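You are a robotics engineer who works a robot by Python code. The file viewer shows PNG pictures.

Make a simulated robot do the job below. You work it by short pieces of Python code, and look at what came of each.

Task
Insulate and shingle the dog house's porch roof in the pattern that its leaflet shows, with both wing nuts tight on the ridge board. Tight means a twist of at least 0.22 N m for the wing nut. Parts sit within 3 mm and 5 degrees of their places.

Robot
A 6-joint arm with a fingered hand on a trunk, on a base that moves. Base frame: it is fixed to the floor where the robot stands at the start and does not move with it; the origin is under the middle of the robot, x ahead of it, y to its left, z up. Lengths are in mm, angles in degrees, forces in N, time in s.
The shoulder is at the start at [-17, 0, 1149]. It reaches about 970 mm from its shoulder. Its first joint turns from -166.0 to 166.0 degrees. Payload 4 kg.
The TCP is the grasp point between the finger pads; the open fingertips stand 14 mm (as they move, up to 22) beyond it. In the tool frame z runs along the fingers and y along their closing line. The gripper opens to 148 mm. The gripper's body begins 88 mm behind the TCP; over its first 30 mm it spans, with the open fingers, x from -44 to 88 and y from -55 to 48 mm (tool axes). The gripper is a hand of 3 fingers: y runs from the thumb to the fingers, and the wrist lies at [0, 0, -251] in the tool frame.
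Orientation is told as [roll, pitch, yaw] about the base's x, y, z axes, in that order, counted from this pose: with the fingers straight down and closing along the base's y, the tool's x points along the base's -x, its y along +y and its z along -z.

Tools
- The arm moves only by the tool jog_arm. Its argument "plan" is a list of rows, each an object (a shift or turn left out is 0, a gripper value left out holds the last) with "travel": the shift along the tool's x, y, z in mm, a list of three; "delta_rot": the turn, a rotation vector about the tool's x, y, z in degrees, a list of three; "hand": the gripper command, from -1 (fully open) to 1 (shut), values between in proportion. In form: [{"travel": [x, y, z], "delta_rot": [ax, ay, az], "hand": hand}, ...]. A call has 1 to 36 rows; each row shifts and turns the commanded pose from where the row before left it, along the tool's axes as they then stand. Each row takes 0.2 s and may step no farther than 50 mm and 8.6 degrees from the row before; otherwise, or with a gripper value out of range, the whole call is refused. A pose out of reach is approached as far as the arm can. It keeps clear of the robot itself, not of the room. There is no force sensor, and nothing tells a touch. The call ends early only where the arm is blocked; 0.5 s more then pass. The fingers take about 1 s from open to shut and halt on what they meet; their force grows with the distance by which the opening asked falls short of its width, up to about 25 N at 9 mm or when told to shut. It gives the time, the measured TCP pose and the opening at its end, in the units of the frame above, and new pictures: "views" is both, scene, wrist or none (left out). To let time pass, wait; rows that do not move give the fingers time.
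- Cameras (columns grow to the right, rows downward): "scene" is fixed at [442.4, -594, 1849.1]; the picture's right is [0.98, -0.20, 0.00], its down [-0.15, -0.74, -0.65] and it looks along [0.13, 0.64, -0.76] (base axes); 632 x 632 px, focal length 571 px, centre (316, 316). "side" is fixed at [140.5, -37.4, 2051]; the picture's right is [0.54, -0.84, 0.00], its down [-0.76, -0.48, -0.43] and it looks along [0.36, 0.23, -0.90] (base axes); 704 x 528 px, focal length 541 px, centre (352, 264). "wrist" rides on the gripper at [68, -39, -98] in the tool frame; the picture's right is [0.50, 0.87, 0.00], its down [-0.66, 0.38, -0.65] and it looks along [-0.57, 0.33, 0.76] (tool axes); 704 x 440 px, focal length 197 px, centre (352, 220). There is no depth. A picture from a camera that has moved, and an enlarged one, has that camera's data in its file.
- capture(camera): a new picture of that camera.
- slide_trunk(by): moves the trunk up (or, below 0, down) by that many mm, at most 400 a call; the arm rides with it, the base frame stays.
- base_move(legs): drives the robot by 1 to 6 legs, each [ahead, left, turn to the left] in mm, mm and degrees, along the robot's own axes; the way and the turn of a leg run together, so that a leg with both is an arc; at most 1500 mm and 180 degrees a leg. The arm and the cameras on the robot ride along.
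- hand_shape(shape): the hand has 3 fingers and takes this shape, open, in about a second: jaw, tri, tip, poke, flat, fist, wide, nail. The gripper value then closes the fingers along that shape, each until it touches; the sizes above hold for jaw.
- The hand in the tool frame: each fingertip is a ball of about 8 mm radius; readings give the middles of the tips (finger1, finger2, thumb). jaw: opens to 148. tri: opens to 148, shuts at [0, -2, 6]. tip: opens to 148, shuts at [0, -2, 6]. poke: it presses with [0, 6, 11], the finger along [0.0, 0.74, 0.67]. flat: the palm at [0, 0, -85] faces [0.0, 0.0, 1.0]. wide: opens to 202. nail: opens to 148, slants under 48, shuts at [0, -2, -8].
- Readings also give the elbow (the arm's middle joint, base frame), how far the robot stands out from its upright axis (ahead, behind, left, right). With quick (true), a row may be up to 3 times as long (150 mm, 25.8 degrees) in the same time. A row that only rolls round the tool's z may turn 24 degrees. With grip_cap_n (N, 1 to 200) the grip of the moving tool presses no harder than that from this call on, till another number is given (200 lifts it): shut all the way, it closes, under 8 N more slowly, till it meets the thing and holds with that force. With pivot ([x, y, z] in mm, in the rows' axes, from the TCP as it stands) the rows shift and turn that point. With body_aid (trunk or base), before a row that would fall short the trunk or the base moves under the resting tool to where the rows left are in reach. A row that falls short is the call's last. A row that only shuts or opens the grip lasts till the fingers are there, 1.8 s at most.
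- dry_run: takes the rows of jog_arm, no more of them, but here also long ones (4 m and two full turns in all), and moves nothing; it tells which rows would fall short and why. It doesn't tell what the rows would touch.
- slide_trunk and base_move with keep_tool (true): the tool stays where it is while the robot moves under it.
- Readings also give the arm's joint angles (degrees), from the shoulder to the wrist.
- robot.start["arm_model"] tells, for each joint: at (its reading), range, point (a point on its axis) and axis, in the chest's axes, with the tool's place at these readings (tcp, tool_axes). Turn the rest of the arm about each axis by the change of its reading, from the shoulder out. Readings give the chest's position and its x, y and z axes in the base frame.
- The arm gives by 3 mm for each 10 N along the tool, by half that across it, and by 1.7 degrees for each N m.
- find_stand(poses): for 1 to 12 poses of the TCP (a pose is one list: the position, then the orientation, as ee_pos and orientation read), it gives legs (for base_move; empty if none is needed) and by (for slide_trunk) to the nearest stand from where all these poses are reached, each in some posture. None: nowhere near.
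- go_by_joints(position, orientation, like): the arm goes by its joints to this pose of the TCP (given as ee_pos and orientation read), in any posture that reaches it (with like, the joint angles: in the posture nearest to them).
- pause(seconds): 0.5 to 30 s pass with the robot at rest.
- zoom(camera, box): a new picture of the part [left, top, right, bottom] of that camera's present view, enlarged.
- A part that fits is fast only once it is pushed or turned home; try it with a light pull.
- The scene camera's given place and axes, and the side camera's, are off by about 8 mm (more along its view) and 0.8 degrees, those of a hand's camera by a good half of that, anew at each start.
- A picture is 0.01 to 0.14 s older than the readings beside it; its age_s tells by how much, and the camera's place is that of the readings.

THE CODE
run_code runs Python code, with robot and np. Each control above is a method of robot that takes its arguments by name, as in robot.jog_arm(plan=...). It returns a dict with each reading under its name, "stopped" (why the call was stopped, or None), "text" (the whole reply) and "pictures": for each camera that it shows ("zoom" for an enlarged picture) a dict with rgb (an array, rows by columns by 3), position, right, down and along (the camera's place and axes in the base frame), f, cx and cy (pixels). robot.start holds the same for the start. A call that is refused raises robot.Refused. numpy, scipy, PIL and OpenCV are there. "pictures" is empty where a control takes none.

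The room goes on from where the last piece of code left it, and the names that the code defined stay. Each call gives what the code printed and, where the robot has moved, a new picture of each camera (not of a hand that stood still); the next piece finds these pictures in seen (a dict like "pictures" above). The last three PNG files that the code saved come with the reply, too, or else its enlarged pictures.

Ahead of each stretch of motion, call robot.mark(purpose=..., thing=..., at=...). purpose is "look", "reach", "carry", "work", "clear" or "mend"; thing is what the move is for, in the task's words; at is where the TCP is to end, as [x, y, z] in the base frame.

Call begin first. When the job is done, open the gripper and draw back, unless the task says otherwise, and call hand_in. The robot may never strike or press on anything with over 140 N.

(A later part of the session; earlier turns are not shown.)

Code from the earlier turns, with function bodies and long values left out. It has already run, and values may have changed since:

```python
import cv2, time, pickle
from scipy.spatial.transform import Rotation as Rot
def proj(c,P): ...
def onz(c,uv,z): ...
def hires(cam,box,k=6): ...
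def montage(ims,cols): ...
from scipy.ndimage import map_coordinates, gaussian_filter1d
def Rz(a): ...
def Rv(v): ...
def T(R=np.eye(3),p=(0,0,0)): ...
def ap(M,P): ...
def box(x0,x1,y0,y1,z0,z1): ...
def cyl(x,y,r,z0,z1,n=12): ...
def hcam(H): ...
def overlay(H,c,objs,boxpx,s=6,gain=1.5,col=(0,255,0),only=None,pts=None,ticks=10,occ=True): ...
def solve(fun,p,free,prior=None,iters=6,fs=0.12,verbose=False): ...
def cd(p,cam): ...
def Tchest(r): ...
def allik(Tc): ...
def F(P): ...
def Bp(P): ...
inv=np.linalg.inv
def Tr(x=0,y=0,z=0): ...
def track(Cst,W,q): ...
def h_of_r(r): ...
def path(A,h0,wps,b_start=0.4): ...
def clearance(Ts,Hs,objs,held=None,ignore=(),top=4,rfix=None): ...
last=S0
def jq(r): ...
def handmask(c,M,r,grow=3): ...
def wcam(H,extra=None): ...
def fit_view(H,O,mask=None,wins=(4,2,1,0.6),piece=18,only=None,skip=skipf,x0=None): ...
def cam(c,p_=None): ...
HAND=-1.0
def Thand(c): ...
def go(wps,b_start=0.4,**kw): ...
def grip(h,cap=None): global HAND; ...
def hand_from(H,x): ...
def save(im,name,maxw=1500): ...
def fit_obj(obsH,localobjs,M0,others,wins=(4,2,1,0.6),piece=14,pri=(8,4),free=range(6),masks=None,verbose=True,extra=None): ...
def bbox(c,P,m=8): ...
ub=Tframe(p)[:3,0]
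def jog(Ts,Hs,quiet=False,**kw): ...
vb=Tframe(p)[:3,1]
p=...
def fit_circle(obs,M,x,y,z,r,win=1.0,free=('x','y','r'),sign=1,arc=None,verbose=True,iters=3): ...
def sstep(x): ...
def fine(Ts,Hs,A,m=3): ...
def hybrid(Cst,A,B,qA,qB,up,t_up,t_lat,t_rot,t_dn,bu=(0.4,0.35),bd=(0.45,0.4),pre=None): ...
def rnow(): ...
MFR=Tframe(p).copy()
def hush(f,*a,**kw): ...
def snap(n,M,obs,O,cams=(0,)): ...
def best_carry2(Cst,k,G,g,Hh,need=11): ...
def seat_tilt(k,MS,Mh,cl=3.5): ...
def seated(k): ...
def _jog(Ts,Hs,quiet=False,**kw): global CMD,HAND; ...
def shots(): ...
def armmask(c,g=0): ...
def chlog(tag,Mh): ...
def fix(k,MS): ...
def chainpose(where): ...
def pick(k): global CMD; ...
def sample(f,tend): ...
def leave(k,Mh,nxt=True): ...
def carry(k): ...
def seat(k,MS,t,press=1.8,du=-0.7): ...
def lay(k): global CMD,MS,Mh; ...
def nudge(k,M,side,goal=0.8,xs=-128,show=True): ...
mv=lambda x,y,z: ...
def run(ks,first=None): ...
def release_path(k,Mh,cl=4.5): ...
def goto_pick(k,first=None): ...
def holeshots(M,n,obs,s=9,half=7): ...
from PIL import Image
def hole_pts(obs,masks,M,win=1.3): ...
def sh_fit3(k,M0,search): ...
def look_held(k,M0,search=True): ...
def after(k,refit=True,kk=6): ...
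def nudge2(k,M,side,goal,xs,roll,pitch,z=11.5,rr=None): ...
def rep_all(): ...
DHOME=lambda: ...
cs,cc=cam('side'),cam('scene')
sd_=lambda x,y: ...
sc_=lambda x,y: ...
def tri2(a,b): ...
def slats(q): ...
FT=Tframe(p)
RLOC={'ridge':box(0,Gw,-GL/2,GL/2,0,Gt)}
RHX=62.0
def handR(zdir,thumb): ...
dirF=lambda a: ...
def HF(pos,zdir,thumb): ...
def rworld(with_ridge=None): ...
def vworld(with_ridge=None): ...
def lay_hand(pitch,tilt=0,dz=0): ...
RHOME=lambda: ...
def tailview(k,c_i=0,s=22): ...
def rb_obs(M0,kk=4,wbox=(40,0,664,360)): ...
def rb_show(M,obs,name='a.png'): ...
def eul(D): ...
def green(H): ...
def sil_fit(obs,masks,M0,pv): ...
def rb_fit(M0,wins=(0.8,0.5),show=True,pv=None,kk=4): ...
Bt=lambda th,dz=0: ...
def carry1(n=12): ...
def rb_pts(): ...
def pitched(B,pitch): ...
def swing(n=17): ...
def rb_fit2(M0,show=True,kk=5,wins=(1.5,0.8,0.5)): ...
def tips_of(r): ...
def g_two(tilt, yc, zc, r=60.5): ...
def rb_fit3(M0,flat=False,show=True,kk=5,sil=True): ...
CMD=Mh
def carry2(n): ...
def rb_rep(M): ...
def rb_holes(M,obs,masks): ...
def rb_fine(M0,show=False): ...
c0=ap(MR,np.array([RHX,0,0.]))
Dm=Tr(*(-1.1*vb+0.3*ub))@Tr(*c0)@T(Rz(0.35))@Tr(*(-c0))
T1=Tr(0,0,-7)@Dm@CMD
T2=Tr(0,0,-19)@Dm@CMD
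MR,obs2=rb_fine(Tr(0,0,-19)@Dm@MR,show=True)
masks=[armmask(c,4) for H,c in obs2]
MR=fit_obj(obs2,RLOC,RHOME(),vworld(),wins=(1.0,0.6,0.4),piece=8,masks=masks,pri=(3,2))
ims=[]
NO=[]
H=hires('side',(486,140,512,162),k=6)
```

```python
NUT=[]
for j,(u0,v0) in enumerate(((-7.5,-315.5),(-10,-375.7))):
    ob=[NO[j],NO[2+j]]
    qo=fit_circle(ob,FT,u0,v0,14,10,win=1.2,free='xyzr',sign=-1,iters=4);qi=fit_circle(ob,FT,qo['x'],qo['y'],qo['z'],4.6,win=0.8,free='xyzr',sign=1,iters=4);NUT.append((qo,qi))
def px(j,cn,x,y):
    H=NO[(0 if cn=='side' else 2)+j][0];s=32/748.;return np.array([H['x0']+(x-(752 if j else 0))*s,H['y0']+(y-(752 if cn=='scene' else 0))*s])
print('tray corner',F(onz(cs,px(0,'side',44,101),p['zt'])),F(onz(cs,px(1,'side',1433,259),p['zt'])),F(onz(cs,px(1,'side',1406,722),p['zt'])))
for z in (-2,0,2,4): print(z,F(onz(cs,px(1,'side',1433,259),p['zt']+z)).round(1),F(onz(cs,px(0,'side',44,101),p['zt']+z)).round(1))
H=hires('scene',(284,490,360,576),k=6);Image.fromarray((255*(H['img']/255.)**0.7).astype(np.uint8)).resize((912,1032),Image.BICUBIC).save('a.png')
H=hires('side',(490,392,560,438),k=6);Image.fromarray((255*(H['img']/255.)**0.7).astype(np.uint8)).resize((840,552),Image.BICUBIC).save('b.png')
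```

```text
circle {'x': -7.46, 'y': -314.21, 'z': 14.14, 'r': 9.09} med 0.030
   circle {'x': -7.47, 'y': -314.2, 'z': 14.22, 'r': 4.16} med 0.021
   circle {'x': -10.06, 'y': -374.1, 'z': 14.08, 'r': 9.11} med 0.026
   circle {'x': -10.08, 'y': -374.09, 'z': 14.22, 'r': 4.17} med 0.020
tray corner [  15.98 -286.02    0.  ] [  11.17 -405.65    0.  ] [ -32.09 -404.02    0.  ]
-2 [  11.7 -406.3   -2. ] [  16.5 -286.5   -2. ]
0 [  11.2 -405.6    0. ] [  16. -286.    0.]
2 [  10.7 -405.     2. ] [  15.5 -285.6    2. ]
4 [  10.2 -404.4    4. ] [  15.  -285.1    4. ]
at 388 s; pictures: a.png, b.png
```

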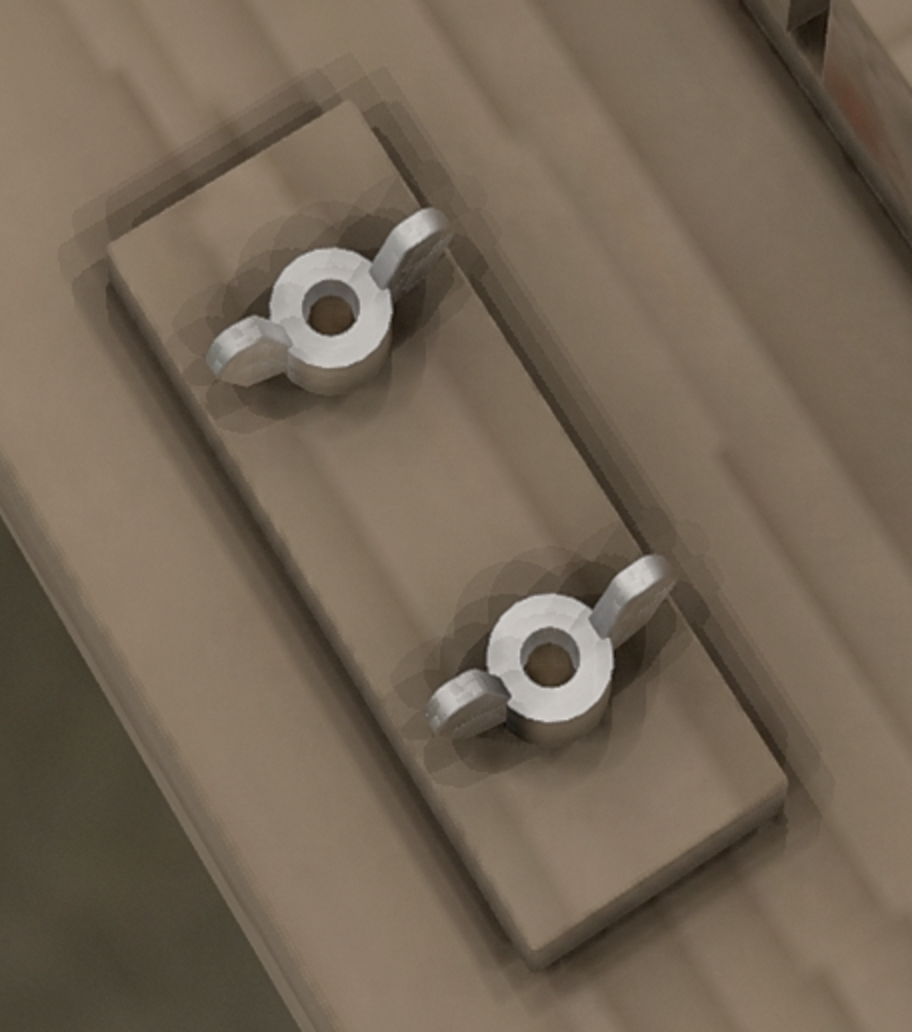

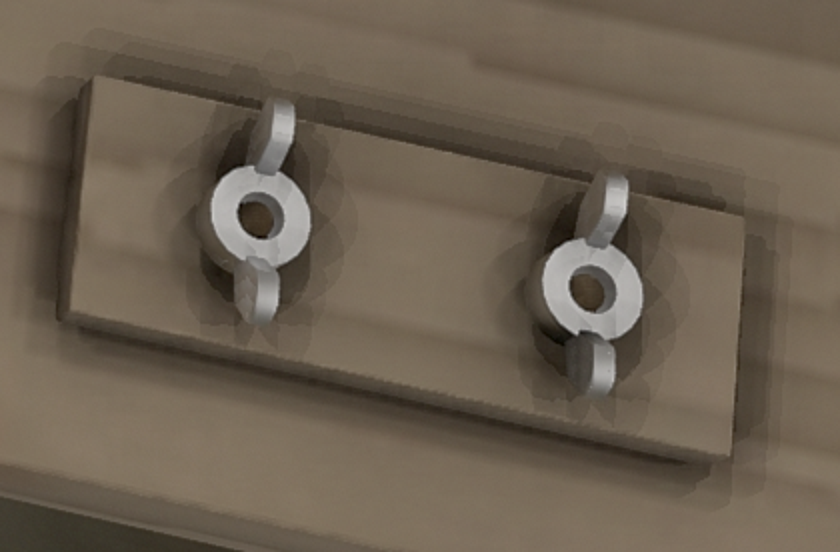

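```python
s_=lambda x,y:np.array([490+x/12,392+y/12]);c_=lambda x,y:np.array([284+x/12,490+y/12])
print(tri2(s_(94,75),c_(347,98)),tri2(s_(744,216),c_(786,783)),tri2(s_(731,457),c_(535,952)),tri2(s_(69,311),c_(107,245)))
MN=[FT@T(Rz(-2.45),np.array([(a['x']+b['x'])/2,(a['y']+b['y'])/2,0])) for a,b in NUT]
def rectify(H,c,M,y,x0=-26,x1=26,z0=-2,z1=30,s=16):
    X,Z=np.meshgrid(np.arange(x0,x1,1/s),np.arange(z1,z0,-1/s));uv=proj(c,ap(M,np.c_[X.ravel(),np.full(X.size,y),Z.ravel()]));q=((uv-[H['x0'],H['y0']])*H['k']-0.5).astype(np.float32)
    im=cv2.remap((255*(H['img']/255.)**0.7).astype(np.uint8),q[:,0].reshape(X.shape),q[:,1].reshape(X.shape),cv2.INTER_CUBIC)
    for x in range(-25,26,5): cv2.line(im,(int((x-x0)*s),0),(int((x-x0)*s),im.shape[0]),(0,255,255),1);cv2.putText(im,str(x),(int((x-x0)*s)+2,12),0,0.4,(255,255,0))
    for z in range(0,30,5): cv2.line(im,(0,int((z1-z)*s)),(im.shape[1],int((z1-z)*s)),(0,255,255),1);cv2.putText(im,str(z),(2,int((z1-z)*s)-2),0,0.4,(255,255,0))
    return Image.fromarray(im)
save(montage([rectify(*NO[2],MN[0],-2),rectify(*NO[0],MN[0],2),rectify(*NO[3],MN[1],-2),rectify(*NO[1],MN[1],2)],2),'a.png')
```

```text
(array([  15.2, -285.2,    3.2]), 0.3) (array([  10.4, -404.6,    2.4]), 0.6) (array([ -33. , -403.1,    2.5]), 0.0) (array([ -27.9, -283.5,    2.6]), 0.6)
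at 388 s; pictures: a.png
```

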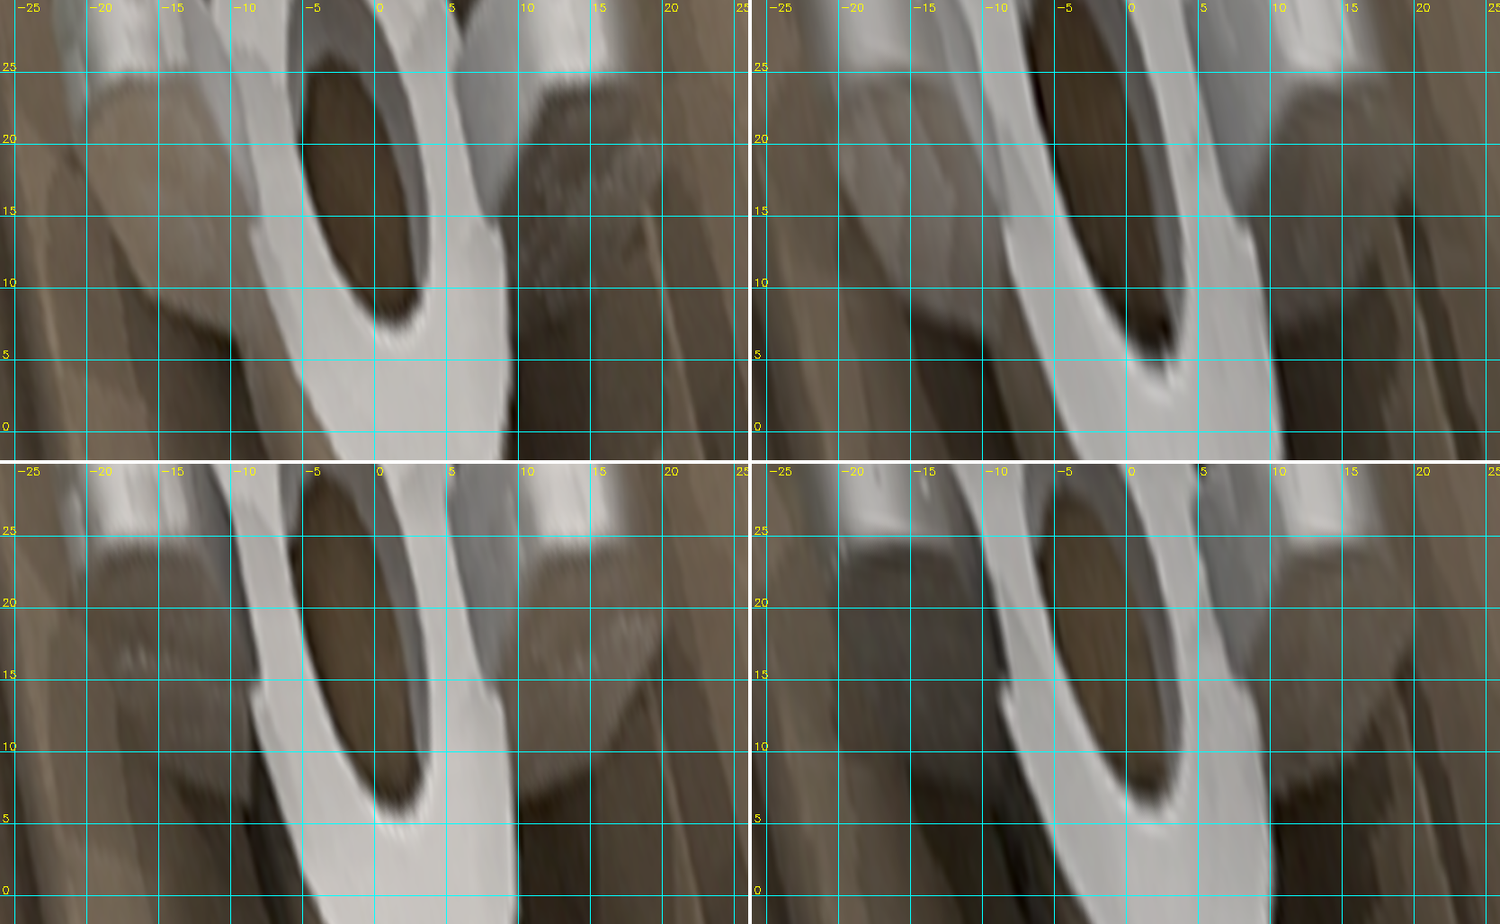

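```python
ZTR=2.7;HH=14.15-ZTR
MN=[FT@T(Rz(-2.45),np.array([(a['x']+b['x'])/2,(a['y']+b['y'])/2,ZTR])) for a,b in NUT]
prof=[(8,11.4),(9,3.6),(15.5,6.3),(20.3,16.3),(19.5,20.3),(17,21.6),(13,21.5),(11,18.8)]
NLOC={'hub':cyl(0,0,9.1,0,HH,16),'w1':np.array([[x,y,z] for x,z in prof for y in (-2,2)],float),'w2':np.array([[-x,y,z] for x,z in prof for y in (-2,2)],float)}
TRAY={'tray':ap(FT@Tr(-8.8,-344.1,0)@T(Rz(-2.45)),box(-21.7,21.7,-59.9,59.9,-8.4,ZTR))}
def nutobj(M,tag): return {tag+a:ap(M,V) for a,V in NLOC.items()}
MRD=Tr(0,0,-0.4)@MR
def nworld(nuts): 
    O=rworld(MRD);O.update(TRAY)
    for tag,M in nuts.items():O.update(nutobj(M,tag))
    return O
ZTIP=8.6
gN=T(handR([0,0,-1],[0,-1,0]),np.array([0,0.8,ZTIP+6]))   # thumb on the nut's -y side
GN=MN[0]@gN;Cst=Tchest(last);print([q.round(0).tolist() for q in allik(inv(Cst)@GN)])
print(clearance([Tr(0,0,z)@GN for z in (0,5,10,15,20,25)],[0]*6,nworld({'A':MN[0],'B':MN[1]}),rfix=30,top=6))
A0=Tr(0,0,1.2)@CMD;Hv=Tr(0,0,32)@GN;QN=[q for q in allik(inv(Cst)@Hv) if q[4]>0][0]
up=p['zt']+135-A0[2,3]
f=hybrid(Cst,A0,Hv,jq(last),QN,up,(0.15,0.55),(0.55,1.9),(0.55,1.95),(1.55,2.25),bu=(0.3,0.35));Ts=sample(f,2.45);Ts[-1]=Hv
Hs=[h_of_r(66+(30-66)*sstep(np.clip((i-1.5)/5,0,1))) for i in range(len(Ts))]
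W,Hh=fine(Ts,Hs,A0,3);O=nworld({'A':MN[0],'B':MN[1]});print(len(Ts),clearance(W,Hh,O,top=5));print(clearance(W[7:],Hh[7:],O,top=4))
Q=track(Cst,Ts,jq(last));print(Q.round(0)[[0,3,6,9,-1]],np.abs(np.diff(Q,axis=0)).max(0).round(0))
```

```text
[[86.0, 44.0, 116.0, -168.0, -20.0, 37.0], [86.0, 44.0, 116.0, 12.0, 20.0, -143.0]]
[(('hand', 'tray'), (0.1, 0, 0)), (('hand', 'Aw1'), (4.5, 0, 13)), (('hand', 'Aw2'), (4.5, 0, 13)), (('hand', 'Bhub'), (4.9, 0, 14)), (('hand', 'Bw1'), (9.7, 0, 14)), (('hand', 'Bw2'), (9.7, 0, 14))]
13 [(('hand', 'ridge'), (1.9, 0, 13)), (('hand', 'onF1'), (5.7, 0, 12)), (('hand', 'onN0'), (5.7, 0, 12)), (('hand', 'leaf'), (7.1, 0, 2)), (('hand', 'stud1'), (10.1, 3, 6))]
[(('hand', 'Aw1'), (18.2, 31, 6)), (('hand', 'Aw2'), (18.2, 31, 0)), (('hand', 'Ahub'), (20.6, 31, 0)), (('hand', 'Bhub'), (20.6, 31, 12))]
[[  41.   62.   53.   -8.   61.   33.]
 [  46.   49.   71.   -6.   57.    9.]
 [  63.   35.  102.    1.   42.  -60.]
 [  83.   34.  116.    8.   30. -128.]
 [  86.   40.  116.   10.   24. -142.]] [ 8.  6. 12.  2.  6. 25.]
at 388 s; pictures: none, as the robot has not moved
```

```python
robot.mark(purpose='clear',thing='ridge board',at=[round(float(x)) for x in Ts[2][:3,3]])
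assert jog([A0,A0,A0],[h_of_r(66)]*3,quiet=True);print(last['fingertips'])
robot.mark(purpose='reach',thing='wing nut',at=[round(float(x)) for x in GN[:3,3]])
assert jog(Ts,Hs,quick=True)
V=ap(RHOME(),RLOC['ridge']);obs2=[(hires(c,bbox(cam(c),V,10),k=6),cam(c)) for c in ('side','scene')];masks=[armmask(c,4) for H,c in obs2]
MRD=fit_obj(obs2,RLOC,RHOME(),vworld(),wins=(1.0,0.6,0.4),piece=8,masks=masks,pri=(3,2));rb_rep(MRD);rb_show(MRD,obs2)
```

```text
[[56.7, 34.1, 6.1], [-55.4, 32.4, 6.4], [0.5, -67.9, 6.0]]
t 392.6 stopped None | pos [514.1, -211.4, 875.6] [0.3, 0.0, 20.0] F [  -3.5  -311.77   47.21] | w 43.8 tips [[26.4, 14.8, 5.6], [-25.8, 15.2, 5.6], [0.7, -30.3, 5.6]] | q [  86.    40.3  115.7   10.2   24.2 -141.5]
   err(tool) [-3.86  1.8   5.09] [-0.3   0.   -0.02]
   chain err (base) [ 0.37 -0.23 -1.64] [ 0.27 -0.07  0.01]
   fit [ 0.18  0.08  0.34  0.03 -0.2   0.17] sd [0.08 0.07 0.15 0.03 0.05 0.02] med 0.034 [161, 174]
   holes off (L,R) [[-0.18, 0.27, 0.62], [0.54, 0.27, 0.49]] rot [ 0.03 -0.2   0.17]
at 393 s; pictures: scene, wrist, side, a.png
```

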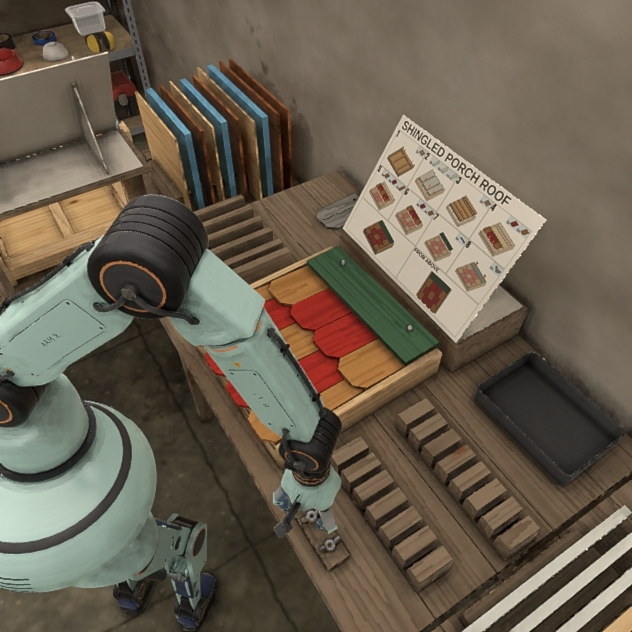

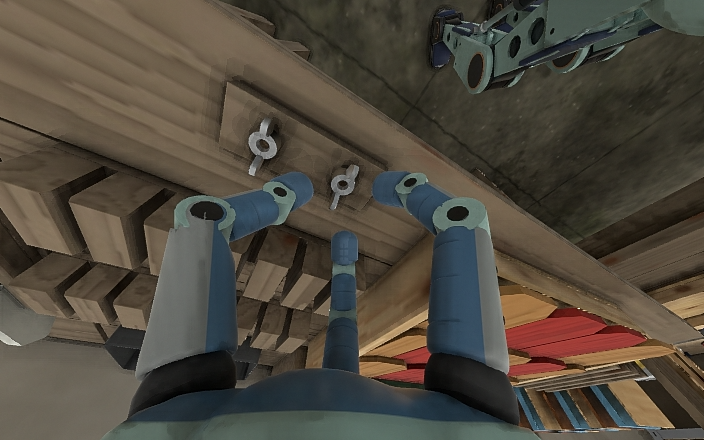

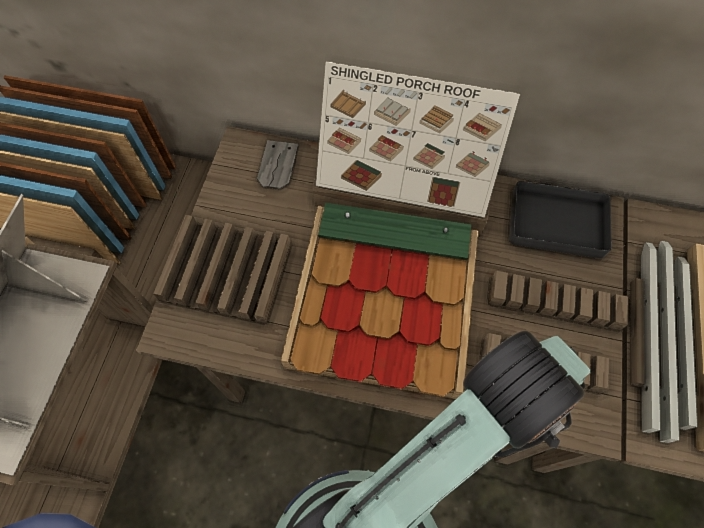

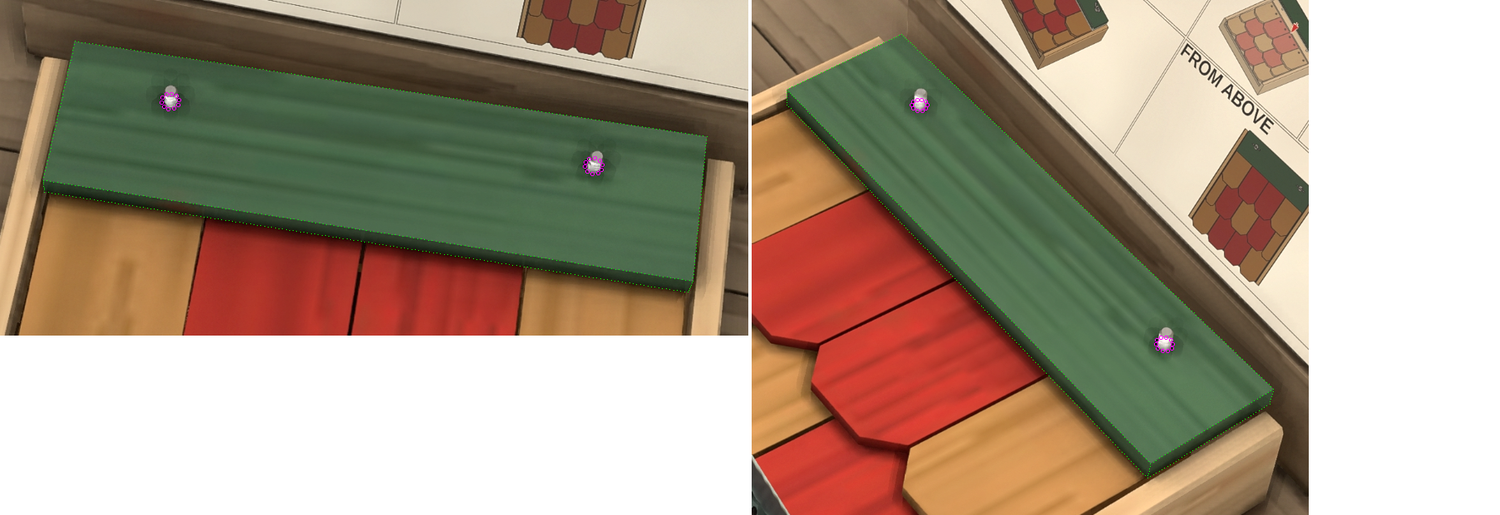

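```python
STUD=[]
for s in (1,-1):
    q=fit_circle(obs2,MFR,p['su'],s*120,85,3.3,win=0.7,free='xyzr',sign=-1,arc=(-70,70),iters=4);q2=fit_circle(obs2,MFR,p['su'],s*120,85,3.3,win=0.7,free='xyzr',sign=0,iters=4)
ims=[]
for H,c in obs2:
    for s in (1,-1):
        u=proj(c,ap(MFR,np.array([[p['su'],s*120,78]])))[0];b=[int(u[0])-7,int(u[1])-7,int(u[0])+8,int(u[1])+8];A=np.linspace(0,2*np.pi,13)[:-1]
        pts=np.vstack([ap(MFR,np.c_[p['su']+r_*np.cos(A),s*120+r_*np.sin(A),np.full(12,z)]) for z,r_ in ((72.3,4),(85,3.2))])
        ims.append(overlay(H,c,{},b,s=25,gain=1.2,ticks=0,pts=pts))
save(montage(ims,4),'b.png')
def circ_pts(M,r,z,n=16): A=np.arange(n)*2*np.pi/n;return ap(M,np.c_[r*np.cos(A),r*np.sin(A),np.full(n,z)])
H=hires('wrist',(100,0,604,330),k=3);Mh=Thand(hcam(H));hm=handmask(wcam(H),Mh,rnow(),5)
O={**vworld(MRD),**TRAY,**{'_'+a:b for a,b in {**nutobj(MN[0],'A'),**nutobj(MN[1],'B')}.items()}}
v=fit_view(H,O,hm,wins=(6,3,1.5,0.7),piece=12);c=wcam(H,v['x']);Ht=hand_from(H,v['x']);print(np.round(v['x'],2),np.round(v['sd'],2),v['med'])
H2=hires('wrist',(235,105,385,225),k=6)
for M in MN:
    fit_circle([(H2,c)],M,0,0,HH,9.1,win=1.2,free='xyr',sign=-1,iters=4);fit_circle([(H2,c)],M,0,0,HH,4.16,win=1.0,free='xyr',sign=1,iters=4)
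save(overlay(H2,c,{**TRAY,**nutobj(MN[0],'A'),**nutobj(MN[1],'B')},[235,105,385,225],s=9,gain=1.3,ticks=0),'a.png')
print('true-CMD',(F(Ht[:3,3])-F(CMD[:3,3])).round(1),np.degrees(Rot.from_matrix(Ht[:3,:3]@CMD[:3,:3].T).as_rotvec()).round(2))
```

```text
   circle {'x': 376.78, 'y': 119.9, 'z': 84.42, 'r': 3.1} med 0.011
   circle {'x': 376.64, 'y': 119.93, 'z': 84.5, 'r': 3.14} med 0.033
   circle {'x': 376.91, 'y': -119.93, 'z': 84.37, 'r': 3.05} med 0.006
   circle {'x': 376.82, 'y': -119.91, 'z': 84.37, 'r': 3.11} med 0.037
[ 1.52 -0.44  0.53  0.13  0.01 -0.1 ] [0.31 0.37 0.13 0.09 0.07 0.03] 0.07861272184598758
   circle {'x': 0.06, 'y': 0.14, 'z': 11.45, 'r': 8.96} med 0.030
   circle {'x': 0.05, 'y': 0.17, 'z': 11.45, 'r': 4.31} med 0.015
   circle {'x': 0.11, 'y': 0.09, 'z': 11.45, 'r': 8.97} med 0.027
   circle {'x': 0.13, 'y': 0.08, 'z': 11.45, 'r': 4.35} med 0.006
true-CMD [ 1.4  1.6 -3. ] [ 0.23  0.07 -0.07]
at 393 s; pictures: b.png, a.png
```

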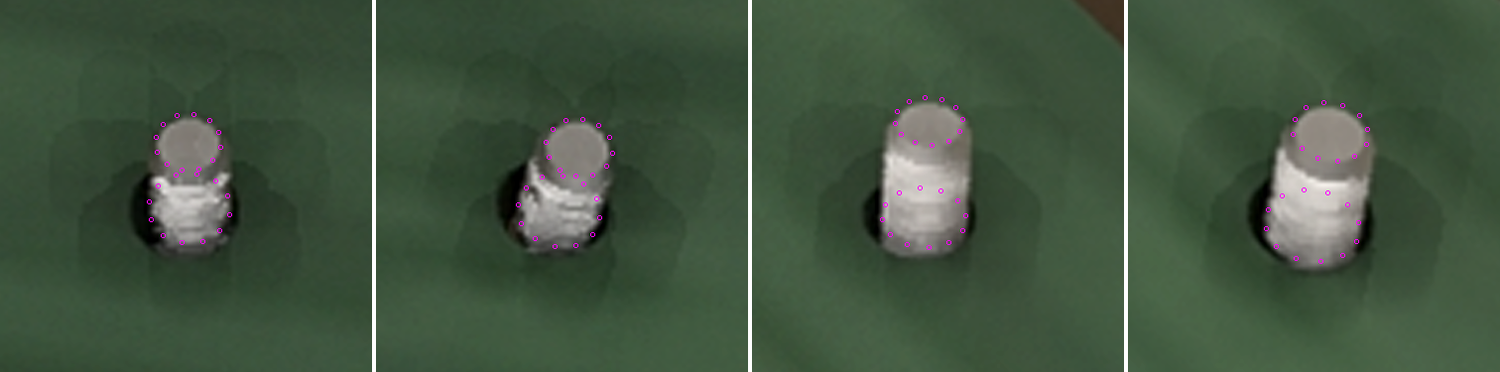

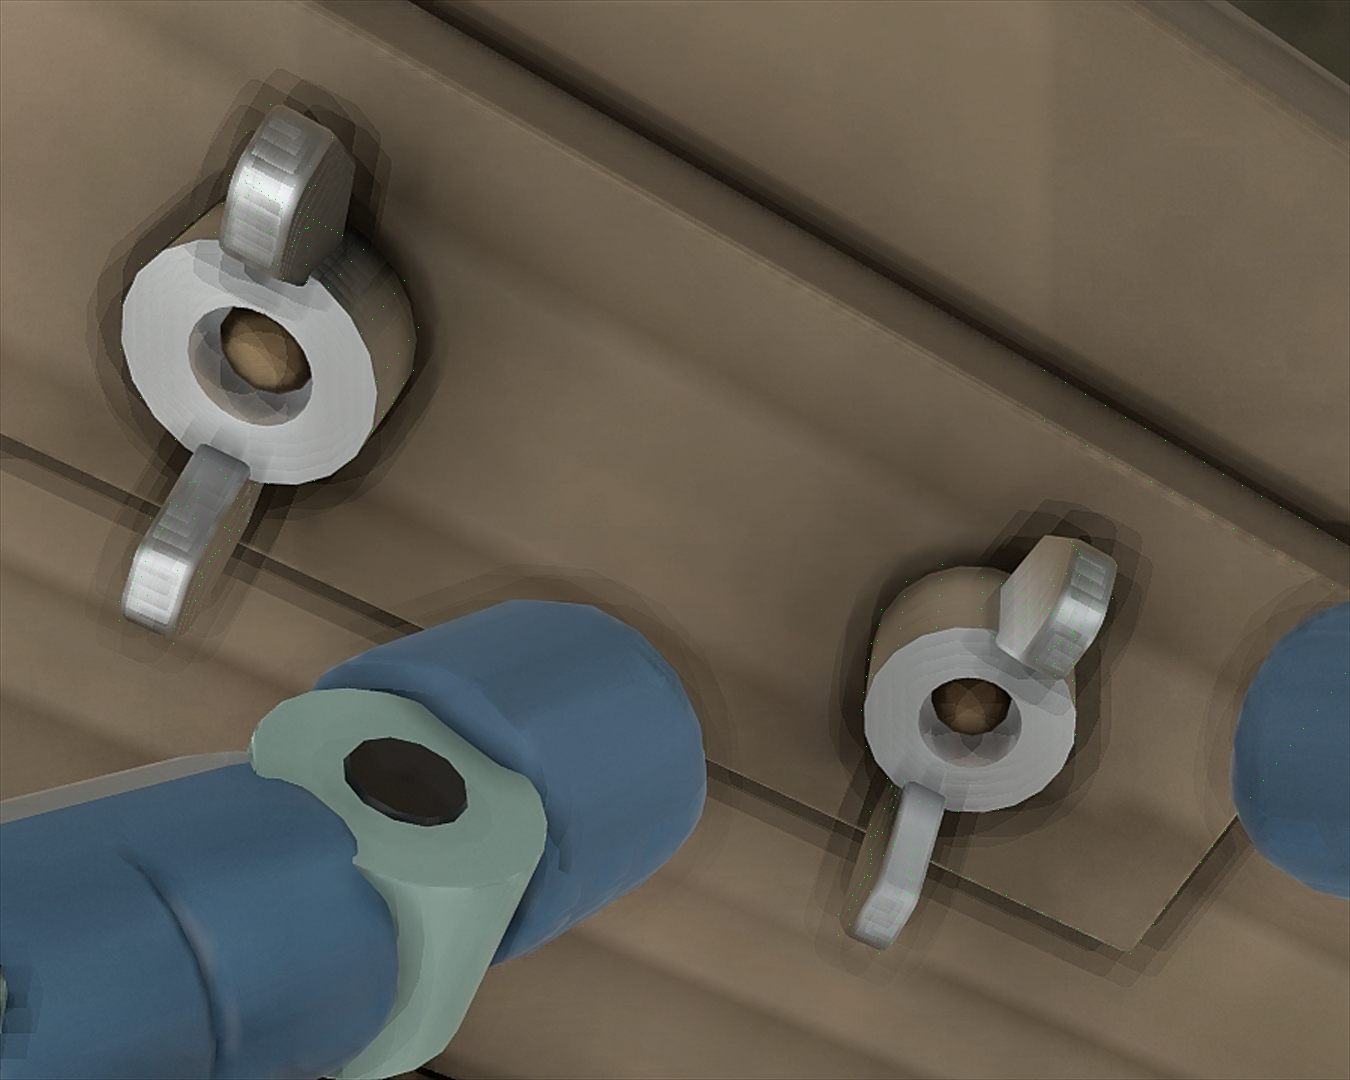

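```python
def nut_view(nuts,box=(100,0,604,330)):
    H=hires('wrist',box,k=3);Mh=Thand(hcam(H));hm=handmask(wcam(H),Mh,rnow(),5);O={**vworld(MRD),**TRAY}
    for t,M in nuts.items(): O.update({'_'+a:b for a,b in nutobj(M,t).items()})
    v=fit_view(H,O,hm,wins=(5,2.5,1.2,0.6),piece=12);return wcam(H,v['x']),hand_from(H,v['x']),v
CMD=Ht;gN=T(handR([0,0,-1],[0,-1,0]),np.array([0,0.8,ZTIP+6]));GN=MN[0]@gN
Ts,Hs=path(CMD,HAND,[dict(T=Tr(0,0,22)@GN,v=35,b=0.2),dict(T=GN,v=45,b=0.3)],b_start=0.2)
robot.mark(purpose='reach',thing='wing nut',at=[round(float(x)) for x in GN[:3,3]])
assert jog(Ts,Hs,quiet=True)
c,Ht,v=nut_view({'A':MN[0],'B':MN[1]});D=inv(GN)@Ht;print(D[:3,3].round(1),eul(D),np.round(v['sd'],2),v['med'])
H2=hires('wrist',(290,140,400,250),k=6)
fit_circle([(H2,c)],MN[0],0,0,HH,9.1,win=1.2,free='xyr',sign=-1,iters=4)
if np.abs(D[:3,3]).max()<1.6:
    CMD=Ht;grip(1,12)
H2=hires('wrist',(290,140,400,250),k=6);save(overlay(H2,c,nutobj(MN[0],'A'),[290,140,400,250],s=9,gain=1.3,ticks=0),'a.png')
```

```text
[-0.6 -0.3 -1. ] [-0.15 -0.07  0.18] [0.31 0.28 0.15 0.09 0.1  0.04] 0.029582600306047424
   circle {'x': 0.11, 'y': 0.21, 'z': 11.45, 'r': 8.95} med 0.031
t 395.8 stopped None | pos [514.4, -213.3, 846.4] [0.3, 0.0, 19.9] F [  -3.95 -313.64   18.01] | w 13.0 tips [[12.0, 8.1, 6.1], [-11.0, 6.0, 6.2], [0.0, -15.5, 5.9]] | q [  86.    44.2  114.9   11.6   21.1 -142.9]
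at 396 s; pictures: scene, wrist, side, a.png
```

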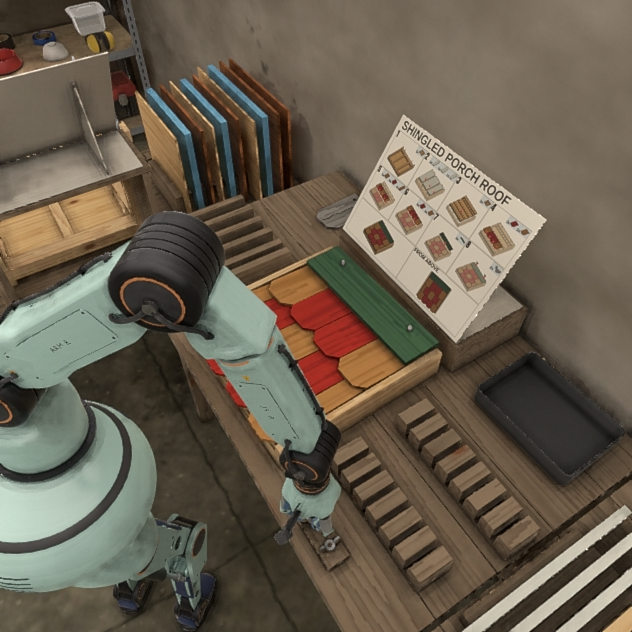

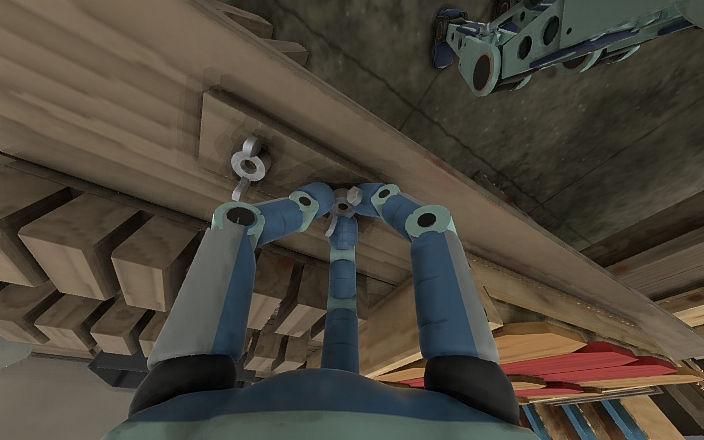

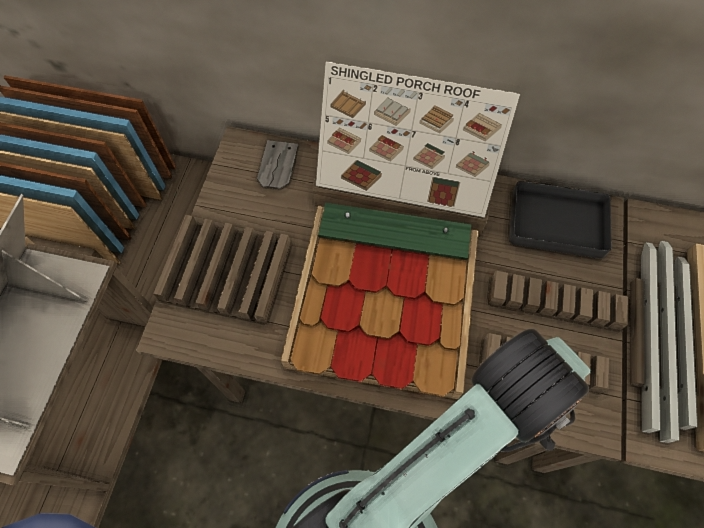

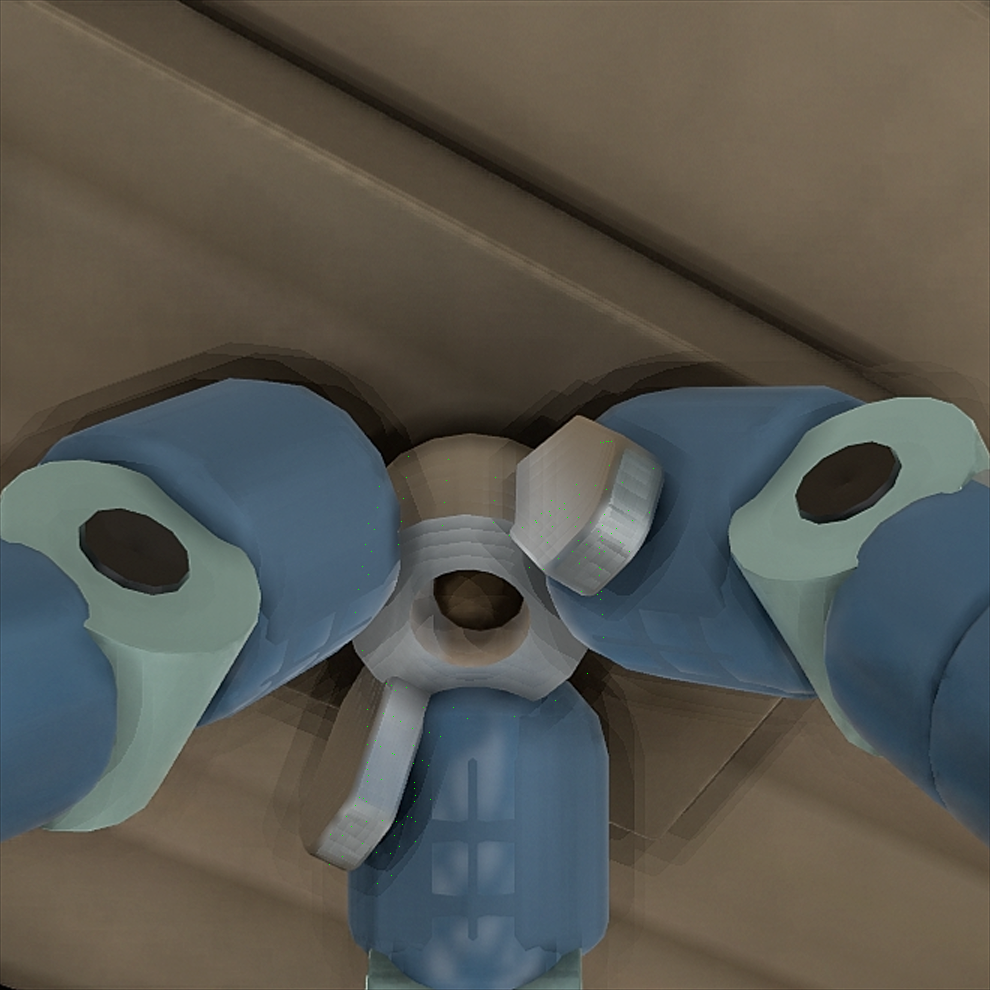

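```python
gA=inv(MN[0])@CMD
robot.mark(purpose='carry',thing='wing nut',at=[round(float(x)) for x in ap(MFR,np.array([376.7,120,96.]))])
assert go([dict(T=Tr(0,0,40)@CMD,v=70,b=0.3)],b_start=0.3)
def tcam(H):
    # wrist camera in the tool frame
    c=wcam(H);Mi=inv(Thand(hcam(H)));return dict(c,C=ap(Mi,c['C']),R=c['R']@Mi[:3,:3].T)
H2=hires('wrist',(310,165,380,245),k=6);ct=tcam(H2);print(ct['C'].round(2))
Image.fromarray((255*(H2['img']/255.)**0.8).astype(np.uint8)).resize((1120,1280),Image.BICUBIC).save('a.png')
```

```text
t 397.2 stopped None | pos [512.3, -214.5, 888.0] [0.2, -0.1, 19.9] F [  -6.35 -313.95   59.61] | w 12.4 tips [[13.0, 7.1, 6.7], [-9.9, 5.5, 6.6], [0.0, -15.5, 5.9]] | q [  86.4   38.6  115.9    9.6   25.7 -141.2]
   err(tool) [-0.54 -0.21  1.73] [-0.05 -0.03 -0.1 ]
   chain err (base) [-0.75 -1.47 -0.23] [ 0.44 -0.13 -0.16]
[ 71.96 -35.57 -99.11]
at 397 s; pictures: scene, wrist, side, a.png
```

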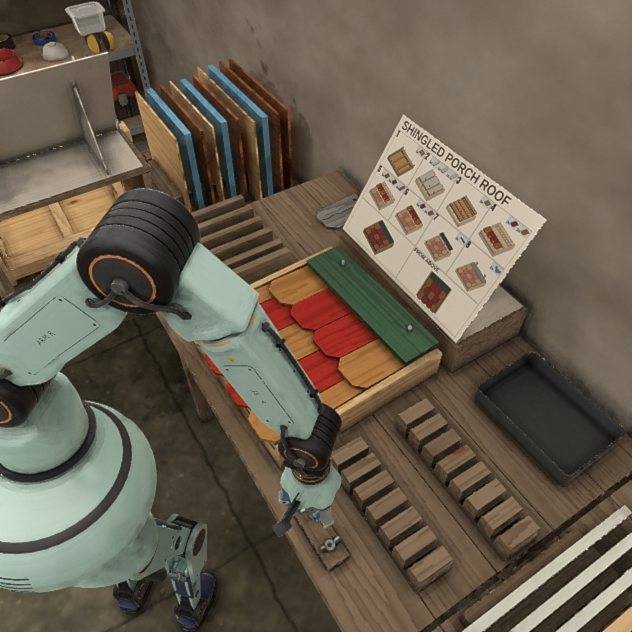

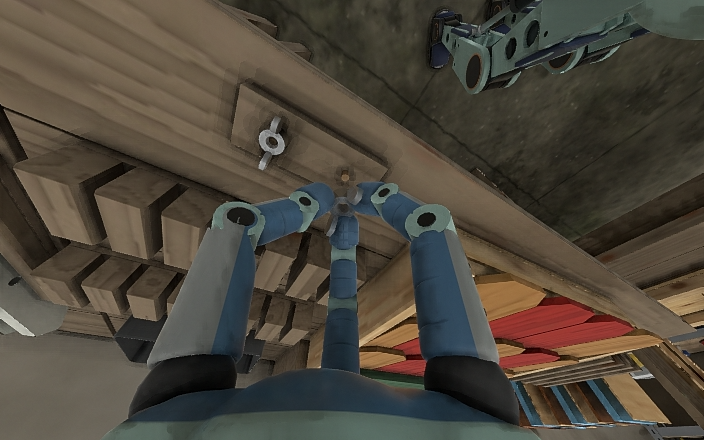

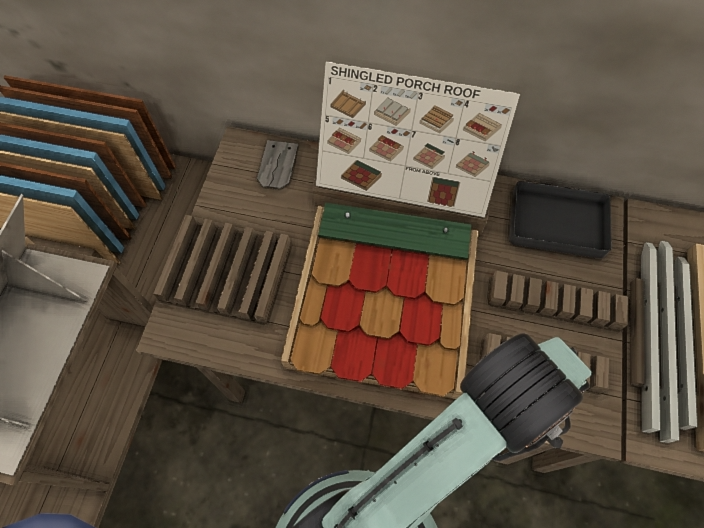

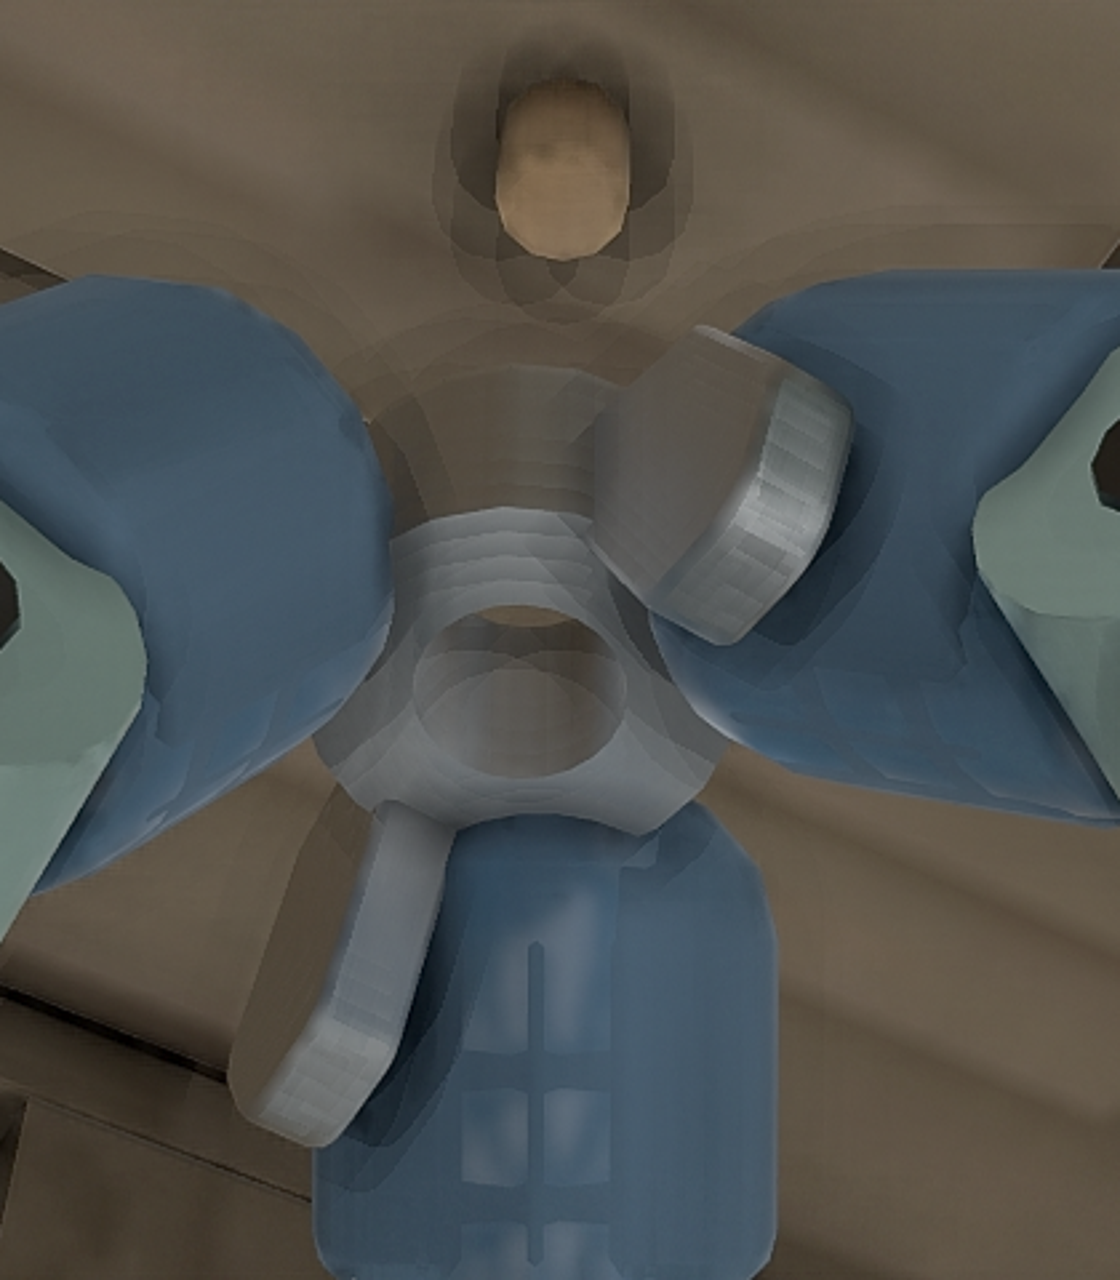

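```python
NP=dict(ri=4.28,ro=9.0,rib=4.2,rob=9.3,h=HH,wt=2.0,wx=20.2,wz=21.6)
def nut_curves(q,M,C,bottom=True,inner_bottom=True):
    cl=ap(inv(M),C);a0=np.arctan2(cl[1],cl[0]);arc=lambda r,z,a:np.c_[r*np.cos(a),r*np.sin(a),np.full(len(a),z)]
    out=[('ri',arc(q['ri'],q['h'],np.linspace(0,2*np.pi,41))),('ro',arc(q['ro'],q['h'],np.radians(np.linspace(25,155,24)))),('ro',arc(q['ro'],q['h'],np.radians(np.linspace(205,335,24))))]
    if inner_bottom: out.append(('rib',arc(q['rib'],0,a0+np.pi+np.radians(np.linspace(-20,20,8)))))
    if bottom: out.append(('rob',arc(q['rob'],0,a0+np.radians(np.linspace(-25,25,10)))))
    pr=np.array([(8.6,13.2),(10.8,18.6),(13,21.3),(17,21.6),(19.4,19.8),(20.2,16.6)]);pr=np.c_[np.interp(np.linspace(0,5,16),np.arange(6),pr[:,0])*q['wx']/20.2,np.interp(np.linspace(0,5,16),np.arange(6),pr[:,1])+(q['wz']-21.6)*np.linspace(0.3,1,16)]
    for sx in (1,-1):
        for sy in (1,-1): out.append(('w',np.c_[sx*pr[:,0],np.full(16,sy*q['wt']),pr[:,1]]))
    return out
def nut_fit(H,c,M0,free=range(6),shape=(),wins=(2.0,1.0,0.6),verbose=True,**kw):
    im=cv2.GaussianBlur(H['img'].astype(np.float32),(0,0),0.8);gl=np.log(im.mean(2)+12);k=H['k'];blue=cv2.dilate(((im[...,2]>im[...,0]*1.28+4)).astype(np.uint8),np.ones((5,5)))
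    x={**{'x%d'%i:0.0 for i in range(6)},**NP};pv=np.array([0,0,HH]);pose=lambda x:M0@Tr(*pv)@T(Rv(cd(x,'x')[3:]),cd(x,'x')[:3])@Tr(*(-pv))
    fr=['x%d'%i for i in free]+list(shape);pri={**{'x%d'%i:(0,2.0 if i<3 else 6) for i in range(6)},**{a:(NP[a],0.6) for a in shape}}
    for win in wins:
        cur=nut_curves(x,pose(x),c['C'],**kw);U=[];N=[];Wt=[]
        for nm,P in cur:
            u=proj(c,ap(pose(x),P));tg=np.gradient(u,axis=0);n=np.c_[tg[:,1],-tg[:,0]];n/=np.linalg.norm(n,axis=1)[:,None]+1e-9
            offs=np.arange(-win*k-1,win*k+1.01,0.25);S=((u-[H['x0'],H['y0']])*k-0.5)[:,None,:]+offs[None,:,None]*n[:,None,:]
            g=np.abs(gaussian_filter1d(map_coordinates(gl,[S[...,1],S[...,0]],order=1,mode='nearest'),2,axis=1,order=1))*400*(1-0.3*(offs/offs[-1])**2);bi=g.argmax(1);ui=u+n*offs[bi][:,None]/k
            bl=map_coordinates(blue,[S[np.arange(len(u)),bi,1],S[np.arange(len(u)),bi,0]],order=0,mode='nearest')>0
            w=np.clip(g.max(1)/6,0,1)*((bi>1)&(bi<len(offs)-2))*((~bl)|(nm=='w'))*(0.4 if nm=='w' else 1);U.append(ui);N.append(n);Wt.append(w)
        U,N,Wt=np.vstack(U),np.vstack(N),np.concatenate(Wt);C0=pose(x);ok=Wt>0.05
        f=lambda x:((((proj(c,ap(pose(x),np.vstack([P for nm,P in nut_curves(x,C0,c['C'],**kw)])))-U)*N).sum(1)*Wt)[ok],np.zeros(0))
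        x,sd,med=solve(f,x,fr,pri,iters=4,fs=0.08)
    if verbose:print('   nut',np.round(cd(x,'x'),2),'sd',np.round(list(sd.values()),2),'med %.3f'%med,{a:round(x[a],2) for a in shape})
    return pose(x),x,U[ok]
def nut_show(H,c,M,U=None,s=12,x=None,**kw):
    im=cv2.resize((255*(H['img']/255.)**0.75).astype(np.uint8),None,fx=s/H['k'],fy=s/H['k'],interpolation=cv2.INTER_CUBIC)
    for nm,P in nut_curves(x or NP,M,c['C'],**kw):
        for u in (proj(c,ap(M,P))-[H['x0'],H['y0']])*s: cv2.circle(im,(int(u[0]),int(u[1])),1,(0,255,0),-1)
    return Image.fromarray(im)
c,Ht,v=nut_view({'B':MN[1]});HB=hires('wrist',(245,110,300,178),k=6)
MB,xB,U=nut_fit(HB,c,MN[1],free=(0,1,5),shape=('ri','ro','rob','wt','wx','wz'),inner_bottom=False);a=nut_show(HB,c,MB,x=xB,inner_bottom=False)
NP.update({k_:xB[k_] for k_ in ('ri','ro','rob','wt','wx','wz')})
MAt,xA,U=nut_fit(H2,ct,inv(gA));print('nut in tool',MAt[:3,3].round(2),'axis',MAt[:3,2].round(3),'x',MAt[:3,0].round(3));save(montage([a,nut_show(H2,ct,MAt)],2),'a.png')
```

```text
nut [0.1  0.03 0.   0.   0.   0.06] sd [0.02 0.02 0.16 0.02 0.02 0.07 0.04 0.16 0.27] med 0.025 {'ri': np.float64(4.33), 'ro': np.float64(8.96), 'rob': np.float64(8.76), 'wt': np.float64(1.96), 'wx': np.float64(19.91), 'wz': np.float64(21.47)}
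   nut [-0.84 -1.07  0.45  0.08 -1.91 -3.9 ] sd [0.18 0.1  0.28 0.32 0.33 0.22] med 0.044 {}
nut in tool [ 1.04 -1.62 15.18] axis [ 0.03  0.   -1.  ] x [-1.   -0.07 -0.03]
at 397 s; pictures: a.png
```

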